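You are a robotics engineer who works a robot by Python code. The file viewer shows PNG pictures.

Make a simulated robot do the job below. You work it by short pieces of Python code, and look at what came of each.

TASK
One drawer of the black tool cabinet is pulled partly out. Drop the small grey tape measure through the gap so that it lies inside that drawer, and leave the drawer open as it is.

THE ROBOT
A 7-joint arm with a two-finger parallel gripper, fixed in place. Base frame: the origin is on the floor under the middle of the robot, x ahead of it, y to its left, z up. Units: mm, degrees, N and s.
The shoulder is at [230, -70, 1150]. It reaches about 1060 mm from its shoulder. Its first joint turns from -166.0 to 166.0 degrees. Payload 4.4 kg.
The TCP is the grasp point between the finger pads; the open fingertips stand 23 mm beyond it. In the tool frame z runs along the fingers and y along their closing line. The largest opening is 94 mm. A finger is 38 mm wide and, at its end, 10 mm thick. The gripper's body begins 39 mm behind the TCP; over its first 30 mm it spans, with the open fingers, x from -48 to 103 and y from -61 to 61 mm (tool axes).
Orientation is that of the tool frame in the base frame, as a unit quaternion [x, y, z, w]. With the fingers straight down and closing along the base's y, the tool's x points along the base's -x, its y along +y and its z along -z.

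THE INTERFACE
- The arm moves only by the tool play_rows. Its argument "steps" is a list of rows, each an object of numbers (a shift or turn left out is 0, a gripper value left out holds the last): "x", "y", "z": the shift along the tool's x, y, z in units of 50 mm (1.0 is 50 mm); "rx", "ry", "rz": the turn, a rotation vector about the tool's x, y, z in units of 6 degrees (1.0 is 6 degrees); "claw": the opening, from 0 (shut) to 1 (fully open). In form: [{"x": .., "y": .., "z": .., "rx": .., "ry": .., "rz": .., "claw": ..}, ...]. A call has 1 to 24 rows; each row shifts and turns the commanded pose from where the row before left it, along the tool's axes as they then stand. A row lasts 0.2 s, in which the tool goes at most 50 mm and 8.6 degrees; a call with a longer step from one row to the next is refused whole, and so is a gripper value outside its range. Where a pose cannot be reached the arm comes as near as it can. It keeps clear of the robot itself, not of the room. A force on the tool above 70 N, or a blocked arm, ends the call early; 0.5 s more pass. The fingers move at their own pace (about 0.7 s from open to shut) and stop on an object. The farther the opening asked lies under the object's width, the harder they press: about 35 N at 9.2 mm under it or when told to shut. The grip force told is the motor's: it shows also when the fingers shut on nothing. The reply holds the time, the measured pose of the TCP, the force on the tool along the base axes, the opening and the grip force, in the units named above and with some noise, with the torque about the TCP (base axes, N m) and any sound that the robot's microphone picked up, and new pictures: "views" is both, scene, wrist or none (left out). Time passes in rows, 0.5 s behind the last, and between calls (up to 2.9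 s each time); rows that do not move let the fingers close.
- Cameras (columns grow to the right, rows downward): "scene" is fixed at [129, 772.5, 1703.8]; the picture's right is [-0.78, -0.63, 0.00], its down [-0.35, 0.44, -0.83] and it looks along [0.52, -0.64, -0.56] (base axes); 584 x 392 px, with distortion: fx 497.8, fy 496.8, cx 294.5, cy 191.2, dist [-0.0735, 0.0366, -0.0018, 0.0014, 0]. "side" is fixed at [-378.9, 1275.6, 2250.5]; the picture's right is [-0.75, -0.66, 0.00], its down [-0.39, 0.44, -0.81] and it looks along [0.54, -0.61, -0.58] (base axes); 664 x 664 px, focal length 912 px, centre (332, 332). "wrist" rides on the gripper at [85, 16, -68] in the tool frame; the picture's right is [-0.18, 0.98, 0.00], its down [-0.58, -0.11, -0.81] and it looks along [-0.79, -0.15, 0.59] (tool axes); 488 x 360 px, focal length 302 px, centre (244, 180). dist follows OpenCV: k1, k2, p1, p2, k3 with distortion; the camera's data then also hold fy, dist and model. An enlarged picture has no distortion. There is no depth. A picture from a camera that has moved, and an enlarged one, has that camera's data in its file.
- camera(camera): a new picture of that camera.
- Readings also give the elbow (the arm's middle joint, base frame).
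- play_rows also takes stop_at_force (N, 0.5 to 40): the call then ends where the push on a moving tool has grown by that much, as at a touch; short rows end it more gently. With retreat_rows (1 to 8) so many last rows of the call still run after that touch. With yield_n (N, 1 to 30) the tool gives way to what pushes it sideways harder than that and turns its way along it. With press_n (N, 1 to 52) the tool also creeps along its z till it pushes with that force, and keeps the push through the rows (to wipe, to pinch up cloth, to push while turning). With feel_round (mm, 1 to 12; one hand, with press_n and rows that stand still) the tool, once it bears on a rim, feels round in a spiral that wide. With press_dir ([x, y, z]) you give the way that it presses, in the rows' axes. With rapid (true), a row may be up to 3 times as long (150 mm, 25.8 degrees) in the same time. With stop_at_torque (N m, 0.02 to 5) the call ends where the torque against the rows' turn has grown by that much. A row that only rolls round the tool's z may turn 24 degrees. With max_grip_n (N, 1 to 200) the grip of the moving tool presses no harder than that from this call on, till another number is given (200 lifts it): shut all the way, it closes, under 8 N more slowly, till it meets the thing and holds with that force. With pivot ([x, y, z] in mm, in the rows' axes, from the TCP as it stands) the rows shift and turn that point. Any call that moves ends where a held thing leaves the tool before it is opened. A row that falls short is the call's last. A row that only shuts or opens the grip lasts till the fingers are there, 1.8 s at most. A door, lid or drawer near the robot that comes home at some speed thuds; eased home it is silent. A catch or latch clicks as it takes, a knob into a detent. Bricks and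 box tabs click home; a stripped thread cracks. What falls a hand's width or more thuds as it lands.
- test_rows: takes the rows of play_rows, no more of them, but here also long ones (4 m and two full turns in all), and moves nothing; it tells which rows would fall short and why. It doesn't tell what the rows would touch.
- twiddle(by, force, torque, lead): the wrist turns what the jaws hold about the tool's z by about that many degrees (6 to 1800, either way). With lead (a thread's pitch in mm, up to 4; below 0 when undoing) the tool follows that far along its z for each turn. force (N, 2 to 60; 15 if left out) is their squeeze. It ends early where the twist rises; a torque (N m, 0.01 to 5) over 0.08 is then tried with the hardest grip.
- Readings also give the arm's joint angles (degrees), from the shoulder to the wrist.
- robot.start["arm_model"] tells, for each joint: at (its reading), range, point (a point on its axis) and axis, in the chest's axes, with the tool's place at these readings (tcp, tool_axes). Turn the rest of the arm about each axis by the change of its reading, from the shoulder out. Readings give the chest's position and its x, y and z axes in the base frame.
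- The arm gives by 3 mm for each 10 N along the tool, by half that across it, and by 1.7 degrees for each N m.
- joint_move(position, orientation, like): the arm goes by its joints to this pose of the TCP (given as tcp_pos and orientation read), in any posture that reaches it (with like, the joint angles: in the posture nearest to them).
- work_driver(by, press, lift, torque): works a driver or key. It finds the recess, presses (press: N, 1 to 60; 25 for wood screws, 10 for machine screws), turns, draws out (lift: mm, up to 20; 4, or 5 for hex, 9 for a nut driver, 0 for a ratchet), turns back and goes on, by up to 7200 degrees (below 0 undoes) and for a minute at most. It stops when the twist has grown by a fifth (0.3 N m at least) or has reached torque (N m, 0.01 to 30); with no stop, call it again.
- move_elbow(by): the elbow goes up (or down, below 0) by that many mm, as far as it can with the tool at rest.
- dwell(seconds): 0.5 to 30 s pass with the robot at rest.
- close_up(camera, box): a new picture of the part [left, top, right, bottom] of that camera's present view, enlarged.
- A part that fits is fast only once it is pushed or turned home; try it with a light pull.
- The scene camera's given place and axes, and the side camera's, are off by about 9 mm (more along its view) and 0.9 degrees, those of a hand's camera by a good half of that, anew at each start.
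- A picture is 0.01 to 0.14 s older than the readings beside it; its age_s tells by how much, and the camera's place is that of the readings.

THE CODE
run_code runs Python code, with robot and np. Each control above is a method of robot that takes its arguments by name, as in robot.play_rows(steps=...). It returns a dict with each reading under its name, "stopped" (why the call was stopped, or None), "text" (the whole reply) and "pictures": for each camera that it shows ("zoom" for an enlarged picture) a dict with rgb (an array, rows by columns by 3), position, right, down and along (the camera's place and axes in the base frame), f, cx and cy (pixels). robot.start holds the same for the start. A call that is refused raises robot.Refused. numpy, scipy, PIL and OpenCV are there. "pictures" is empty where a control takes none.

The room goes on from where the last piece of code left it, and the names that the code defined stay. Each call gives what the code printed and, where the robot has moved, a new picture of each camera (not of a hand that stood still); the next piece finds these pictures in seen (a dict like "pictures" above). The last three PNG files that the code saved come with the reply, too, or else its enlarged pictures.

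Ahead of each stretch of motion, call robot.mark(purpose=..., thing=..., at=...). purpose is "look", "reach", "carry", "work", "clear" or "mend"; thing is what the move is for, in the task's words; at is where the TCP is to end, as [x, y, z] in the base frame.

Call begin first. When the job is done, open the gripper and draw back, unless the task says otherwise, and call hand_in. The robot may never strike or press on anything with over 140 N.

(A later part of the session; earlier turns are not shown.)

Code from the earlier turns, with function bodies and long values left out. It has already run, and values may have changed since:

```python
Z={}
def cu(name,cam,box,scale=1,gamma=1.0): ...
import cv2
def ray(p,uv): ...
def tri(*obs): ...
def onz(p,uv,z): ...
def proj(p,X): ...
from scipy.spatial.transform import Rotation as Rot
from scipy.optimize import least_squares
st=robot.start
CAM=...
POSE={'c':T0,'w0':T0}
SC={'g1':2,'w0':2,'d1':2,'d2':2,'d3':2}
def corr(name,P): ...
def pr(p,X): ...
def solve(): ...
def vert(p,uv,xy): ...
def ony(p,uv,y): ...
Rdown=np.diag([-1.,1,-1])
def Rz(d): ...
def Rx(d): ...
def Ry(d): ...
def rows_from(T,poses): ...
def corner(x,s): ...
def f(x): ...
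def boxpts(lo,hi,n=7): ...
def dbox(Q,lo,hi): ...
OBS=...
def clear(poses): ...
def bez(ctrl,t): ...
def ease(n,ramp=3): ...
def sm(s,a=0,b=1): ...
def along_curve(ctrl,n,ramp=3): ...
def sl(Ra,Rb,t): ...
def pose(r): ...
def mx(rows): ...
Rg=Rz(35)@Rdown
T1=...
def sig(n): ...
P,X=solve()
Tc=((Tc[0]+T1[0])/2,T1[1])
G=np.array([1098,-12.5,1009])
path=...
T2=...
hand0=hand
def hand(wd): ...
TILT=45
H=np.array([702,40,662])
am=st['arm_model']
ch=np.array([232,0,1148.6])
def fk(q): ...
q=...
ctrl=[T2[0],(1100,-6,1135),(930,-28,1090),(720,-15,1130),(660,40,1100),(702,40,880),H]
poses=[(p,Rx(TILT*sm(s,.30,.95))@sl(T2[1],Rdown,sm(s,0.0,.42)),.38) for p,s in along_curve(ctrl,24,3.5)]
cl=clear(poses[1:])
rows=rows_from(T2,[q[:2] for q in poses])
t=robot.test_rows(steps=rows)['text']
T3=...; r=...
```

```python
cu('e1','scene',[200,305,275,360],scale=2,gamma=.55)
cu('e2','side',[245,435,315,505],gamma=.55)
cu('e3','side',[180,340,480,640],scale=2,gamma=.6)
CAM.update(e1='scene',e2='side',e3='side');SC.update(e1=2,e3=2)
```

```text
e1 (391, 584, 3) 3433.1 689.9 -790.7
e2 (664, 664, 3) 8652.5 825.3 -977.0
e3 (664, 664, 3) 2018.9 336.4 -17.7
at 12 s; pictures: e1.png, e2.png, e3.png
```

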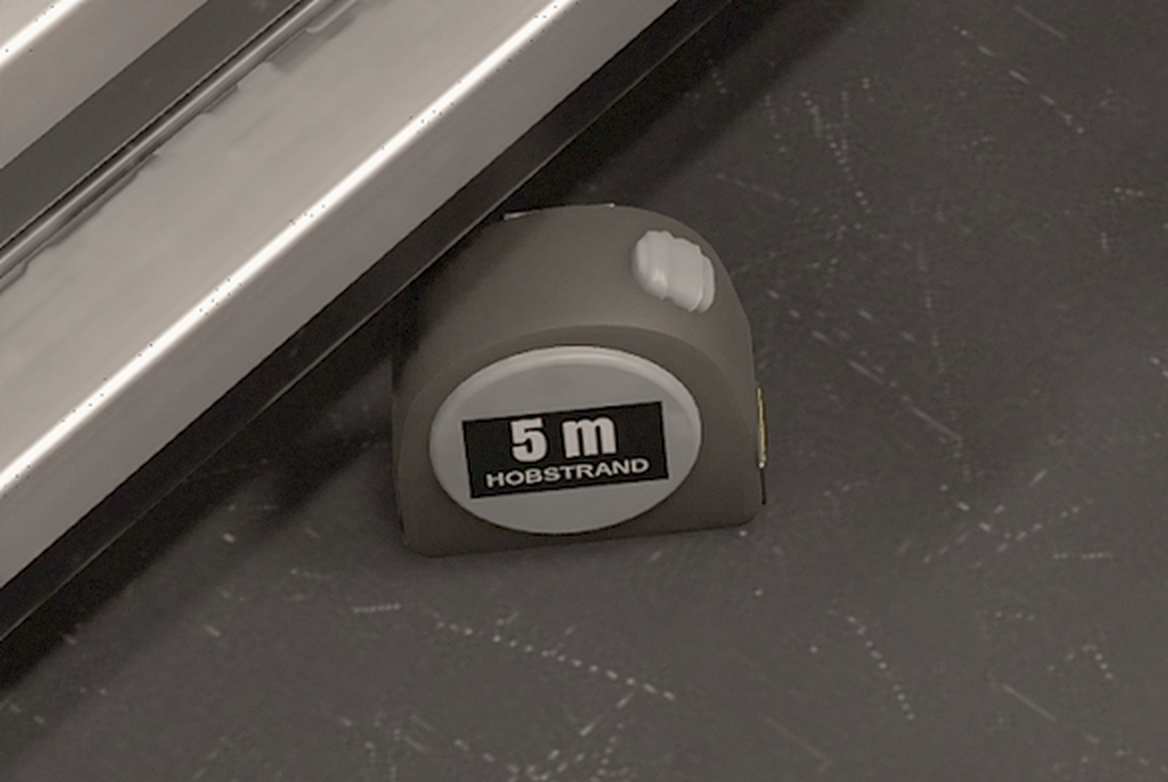

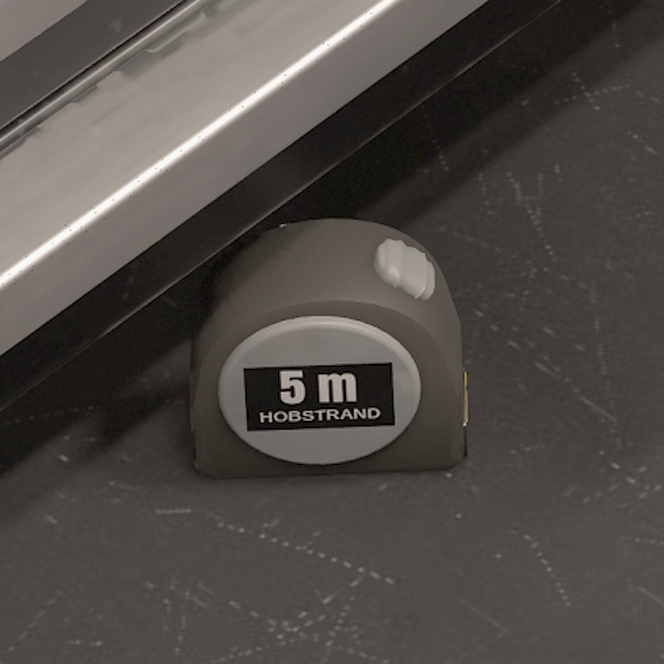

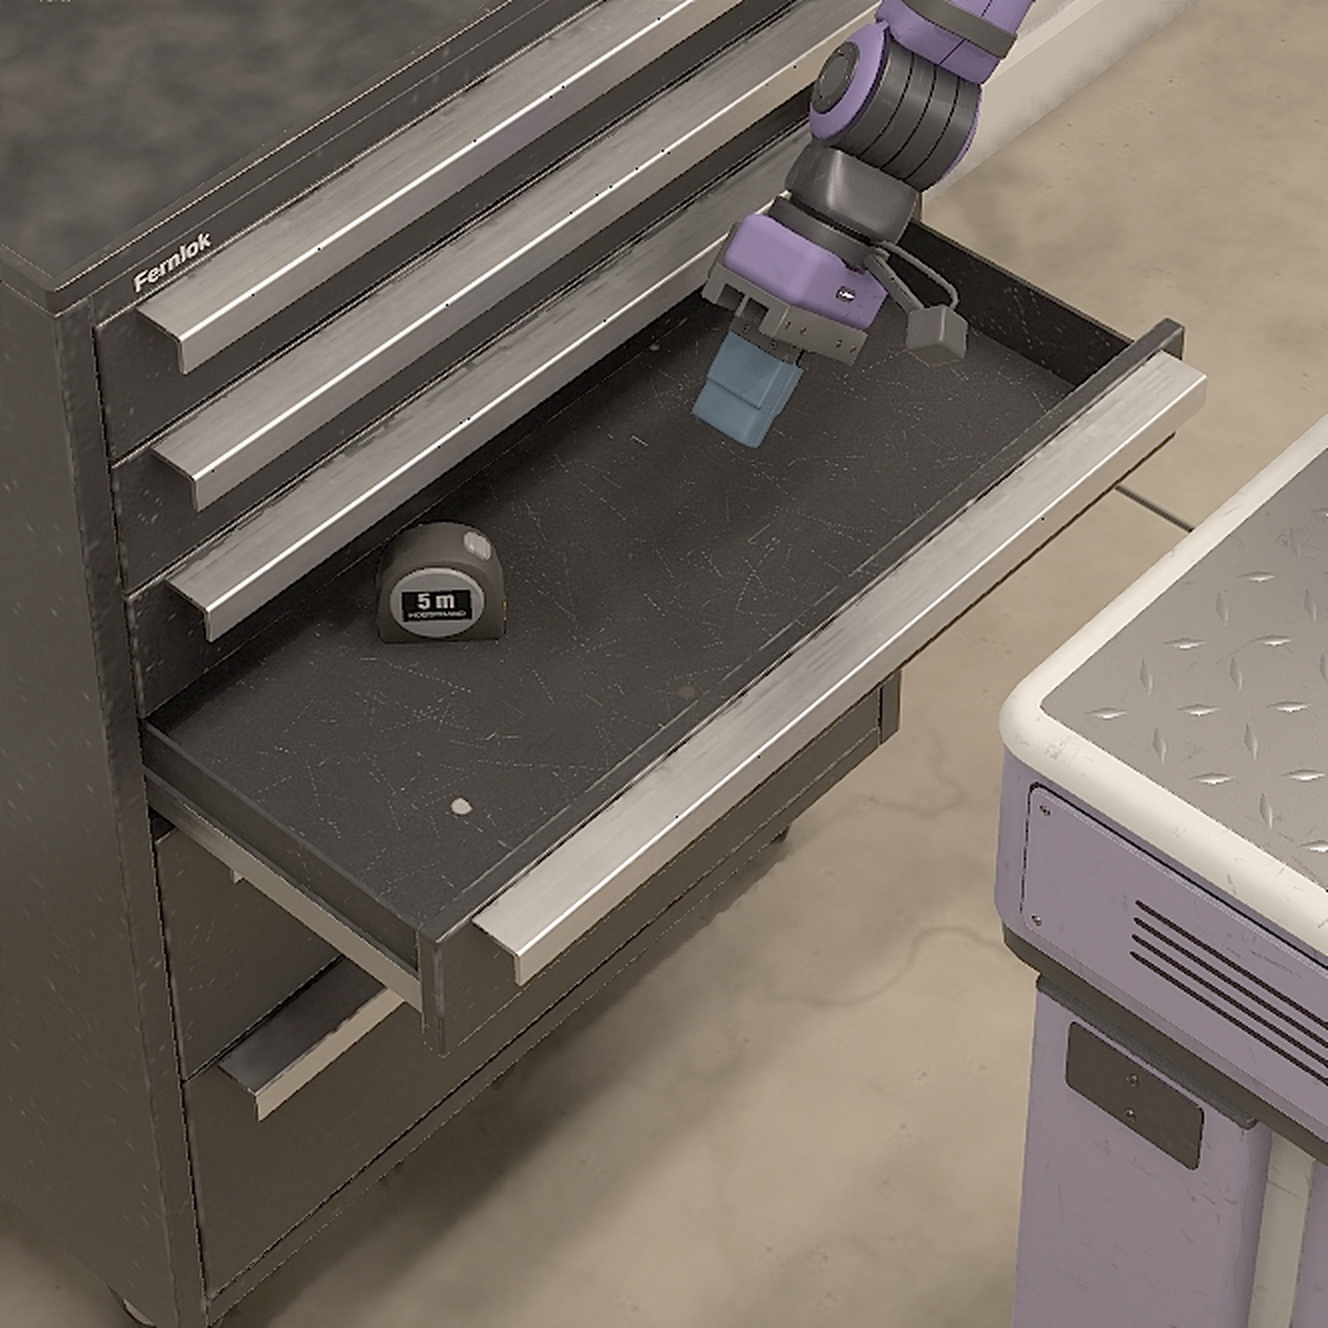

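```python
cu('e4','wrist',[180,55,310,151],scale=2,gamma=.5)
cu('e5','side',[150,180,410,440],gamma=.7)
CAM.update(e4='wrist');SC.update(e4=2);POSE['e4']=T3
def shift(A,B,box):
    l,t,rr,bb=box;g=lambda p:cv2.cvtColor(p['rgb'],cv2.COLOR_RGB2GRAY)[t:bb,l:rr].astype(np.float32)
    return np.round(cv2.phaseCorrelate(g(A),g(B))[0],2)
print('drawer',shift(Z['d2'],Z['e3'],(200,430,290,520)),shift(Z['d2'],Z['e3'],(560,150,620,220)),'jug',shift(Z['b'],Z['e5'],(20,150,190,410)),'bin',shift(Z['b'],Z['e5'],(300,60,520,310)))
```

```text
e4 (360, 488, 3) 1132.4 240.2 468.8
e5 (664, 664, 3) 2329.5 464.8 388.2
drawer [0.36 0.41] [0.42 0.33] jug [ 0. -0.] bin [ 0.5  -0.01]
at 12 s; pictures: e4.png, e5.png
```

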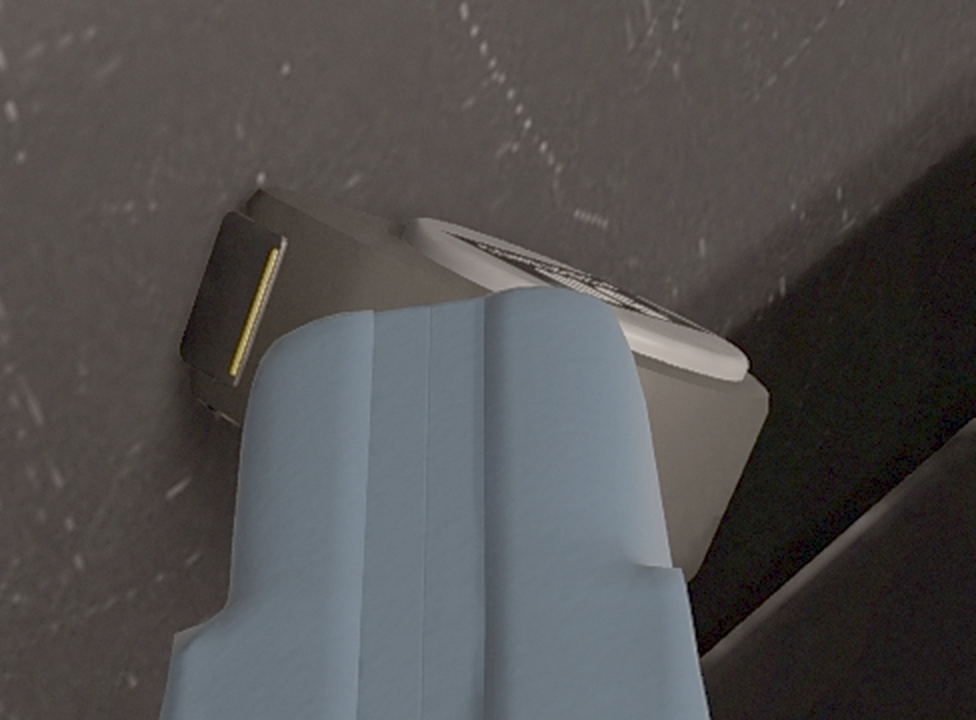

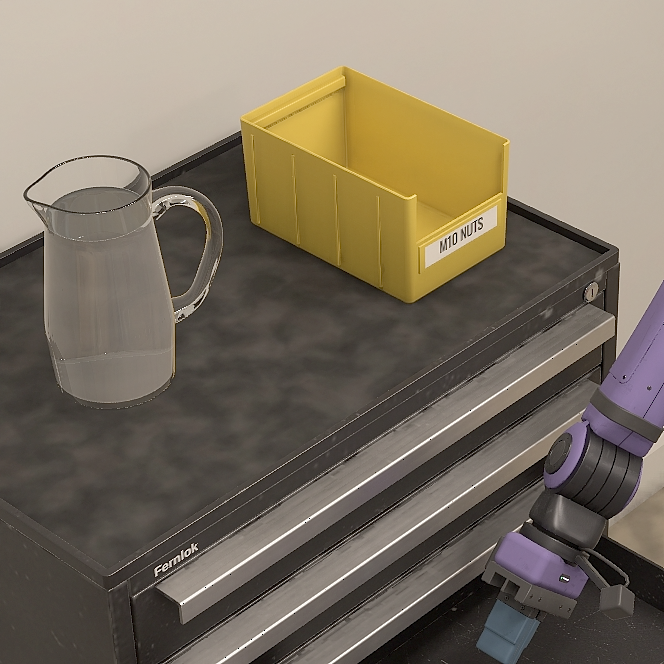

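```python
C={n:corr(n,P) for n in CAM}
lab=tri((C['e1'],(566,450)),(C['e2'],(319,397)),(C['e4'],(580,283)));print('label',lab)
hk=tri((C['e1'],(762,464)),(C['e2'],(465,425)),(C['e4'],(283,243)));print('hook end',hk)
print('floor fleck',tri((C['e1'],(743,534)),(C['e2'],(450,479)),(C['e4'],(261,178))))
print('button',tri((C['e1'],(675,271)),(C['e2'],(405,269))))
print('near wall top',[ony(C['e3'],uv,y) for uv in((150,722),(412,930)) for y in (345,350)])
print('far wall top',[ony(C['d2'],uv,y) for uv in((868,194),(1130,342)) for y in (-247,-252)])
def onx(p,uv,x):
    o,d=ray(p,uv);return (o+d*(x-o[0])/d[0]).round(1)
print('upper drawer lower edge',onx(C['e3'],(143,719),839),onx(C['e2'],(0,412),839),onx(C['e2'],(560,0),839))
print('front top',onx(C['e3'],(438,941),617))
```

```text
label (array([816.6, 169. , 604.4]), [0.5, 0.3, 0.7])
hook end (array([796.3, 135.7, 583.1]), [0.5, 0.6, 1.1])
floor fleck (array([795.5, 143.2, 569.4]), [0.4, 1.1, 1.4])
button (array([811.1, 140.7, 634. ]), [0.0, 0.0])
near wall top [array([859.3, 345. , 618.4]), array([852.6, 350. , 627.2]), array([657.7, 345. , 608.5]), array([652.1, 350. , 617.3])]
far wall top [array([ 849.1, -247. ,  632.5]), array([ 853.1, -252. ,  627.2]), array([ 643.9, -247. ,  631.6]), array([ 647.3, -252. ,  626.2])]
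upper drawer lower edge [839.  364.6 650.9] [839.  259.1 651.1] [839.   52.  651.7]
front top [617.  364.5 649.6]
at 12 s; pictures: none, as the robot has not moved
```

```python
hand=hand0
E=np.array([650,-15,910])
poses=[(p,sl(T3[1],Rx(25)@Rdown,s),min(1,1.5*s+.05)) for p,s in along_curve([T3[0],(690,15,830),E],7,2.5)]
rows=rows_from(T3,poses);print(mx(rows),clear(poses))
t=robot.test_rows(steps=rows)['text'];print(t)
if 'every row' in t:
    robot.mark(purpose='clear',thing='small grey tape measure',at=E.tolist())
    r=robot.play_rows(steps=rows);print(r['text'])
    cu('f2','side',[245,435,315,505],gamma=.55);print('tape shift px',shift(Z['e2'],Z['f2'],(180,210,480,490)))
```

```text
(np.float64(37.33780222184573), np.float64(3.9800712613143663)) {'cab': (87.8, 'back', [701.0, 37.0, 758.0]), 'pulls': (52.8, 'back', [701.0, 37.0, 758.0]), 'dfront': (93.0, 'fing', [701.0, 37.0, 758.0])}
every row is in reach
t: 14.2
tcp_pos: [648.4, -14.5, 910.8]
orientation: [-0.001, 0.976, 0.217, 0.001]
ft_force: [-0.9, -0.3, -0.5]
moment: [0.0, -0.01, 0.01]
width: 94.1
finger_force: 0.0
joint angles: [30.2, 45.7, 31.5, 133.9, 20.4, 8.4, -26.9]
elbow: [551.9, -233.1, 1450.9]
joints allow a turn about the tool's z of: [250.0, -240.0]
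chest position: [232.1, -0.9, 1150.4]
chest axes: [[1.0, 0.0, -0.0014], [0.0, 1.0, 0.0005], [0.0014, -0.0005, 1.0]]
f2 (664, 664, 3) 8652.5 825.3 -977.0
tape shift px [-0.    0.01]
at 14 s; pictures: scene, wrist, side, f2.png
```

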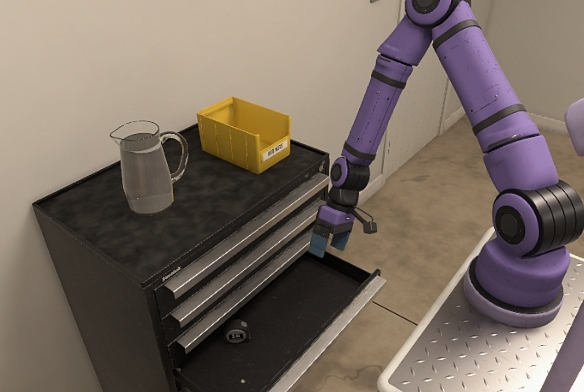

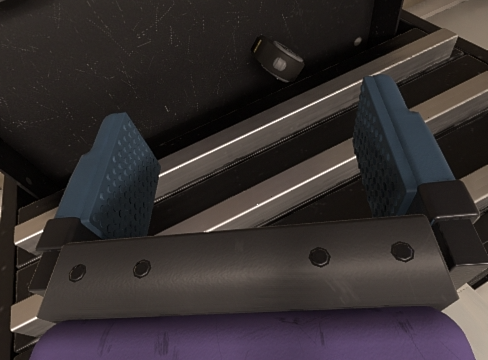

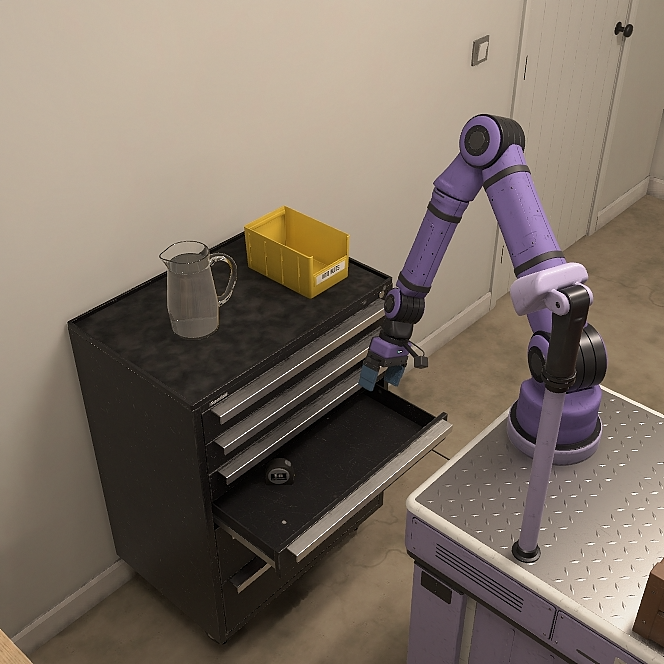

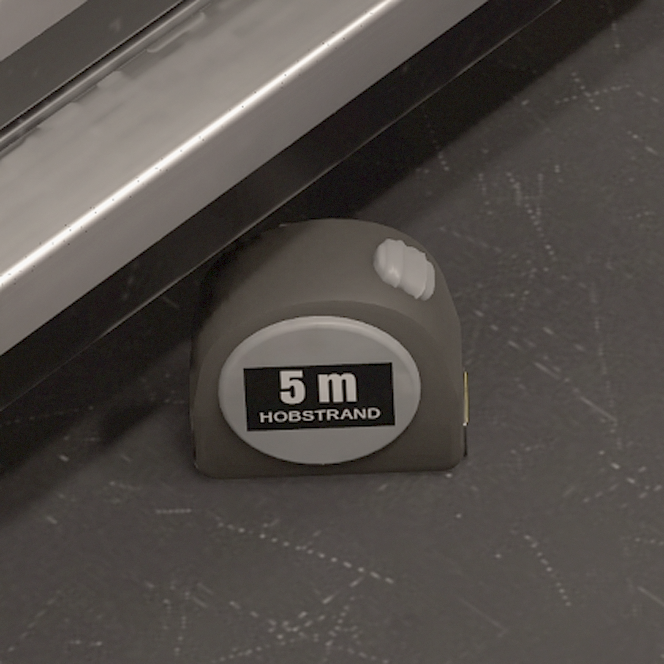

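Request:
hand_in()

```text
Handed in.
```

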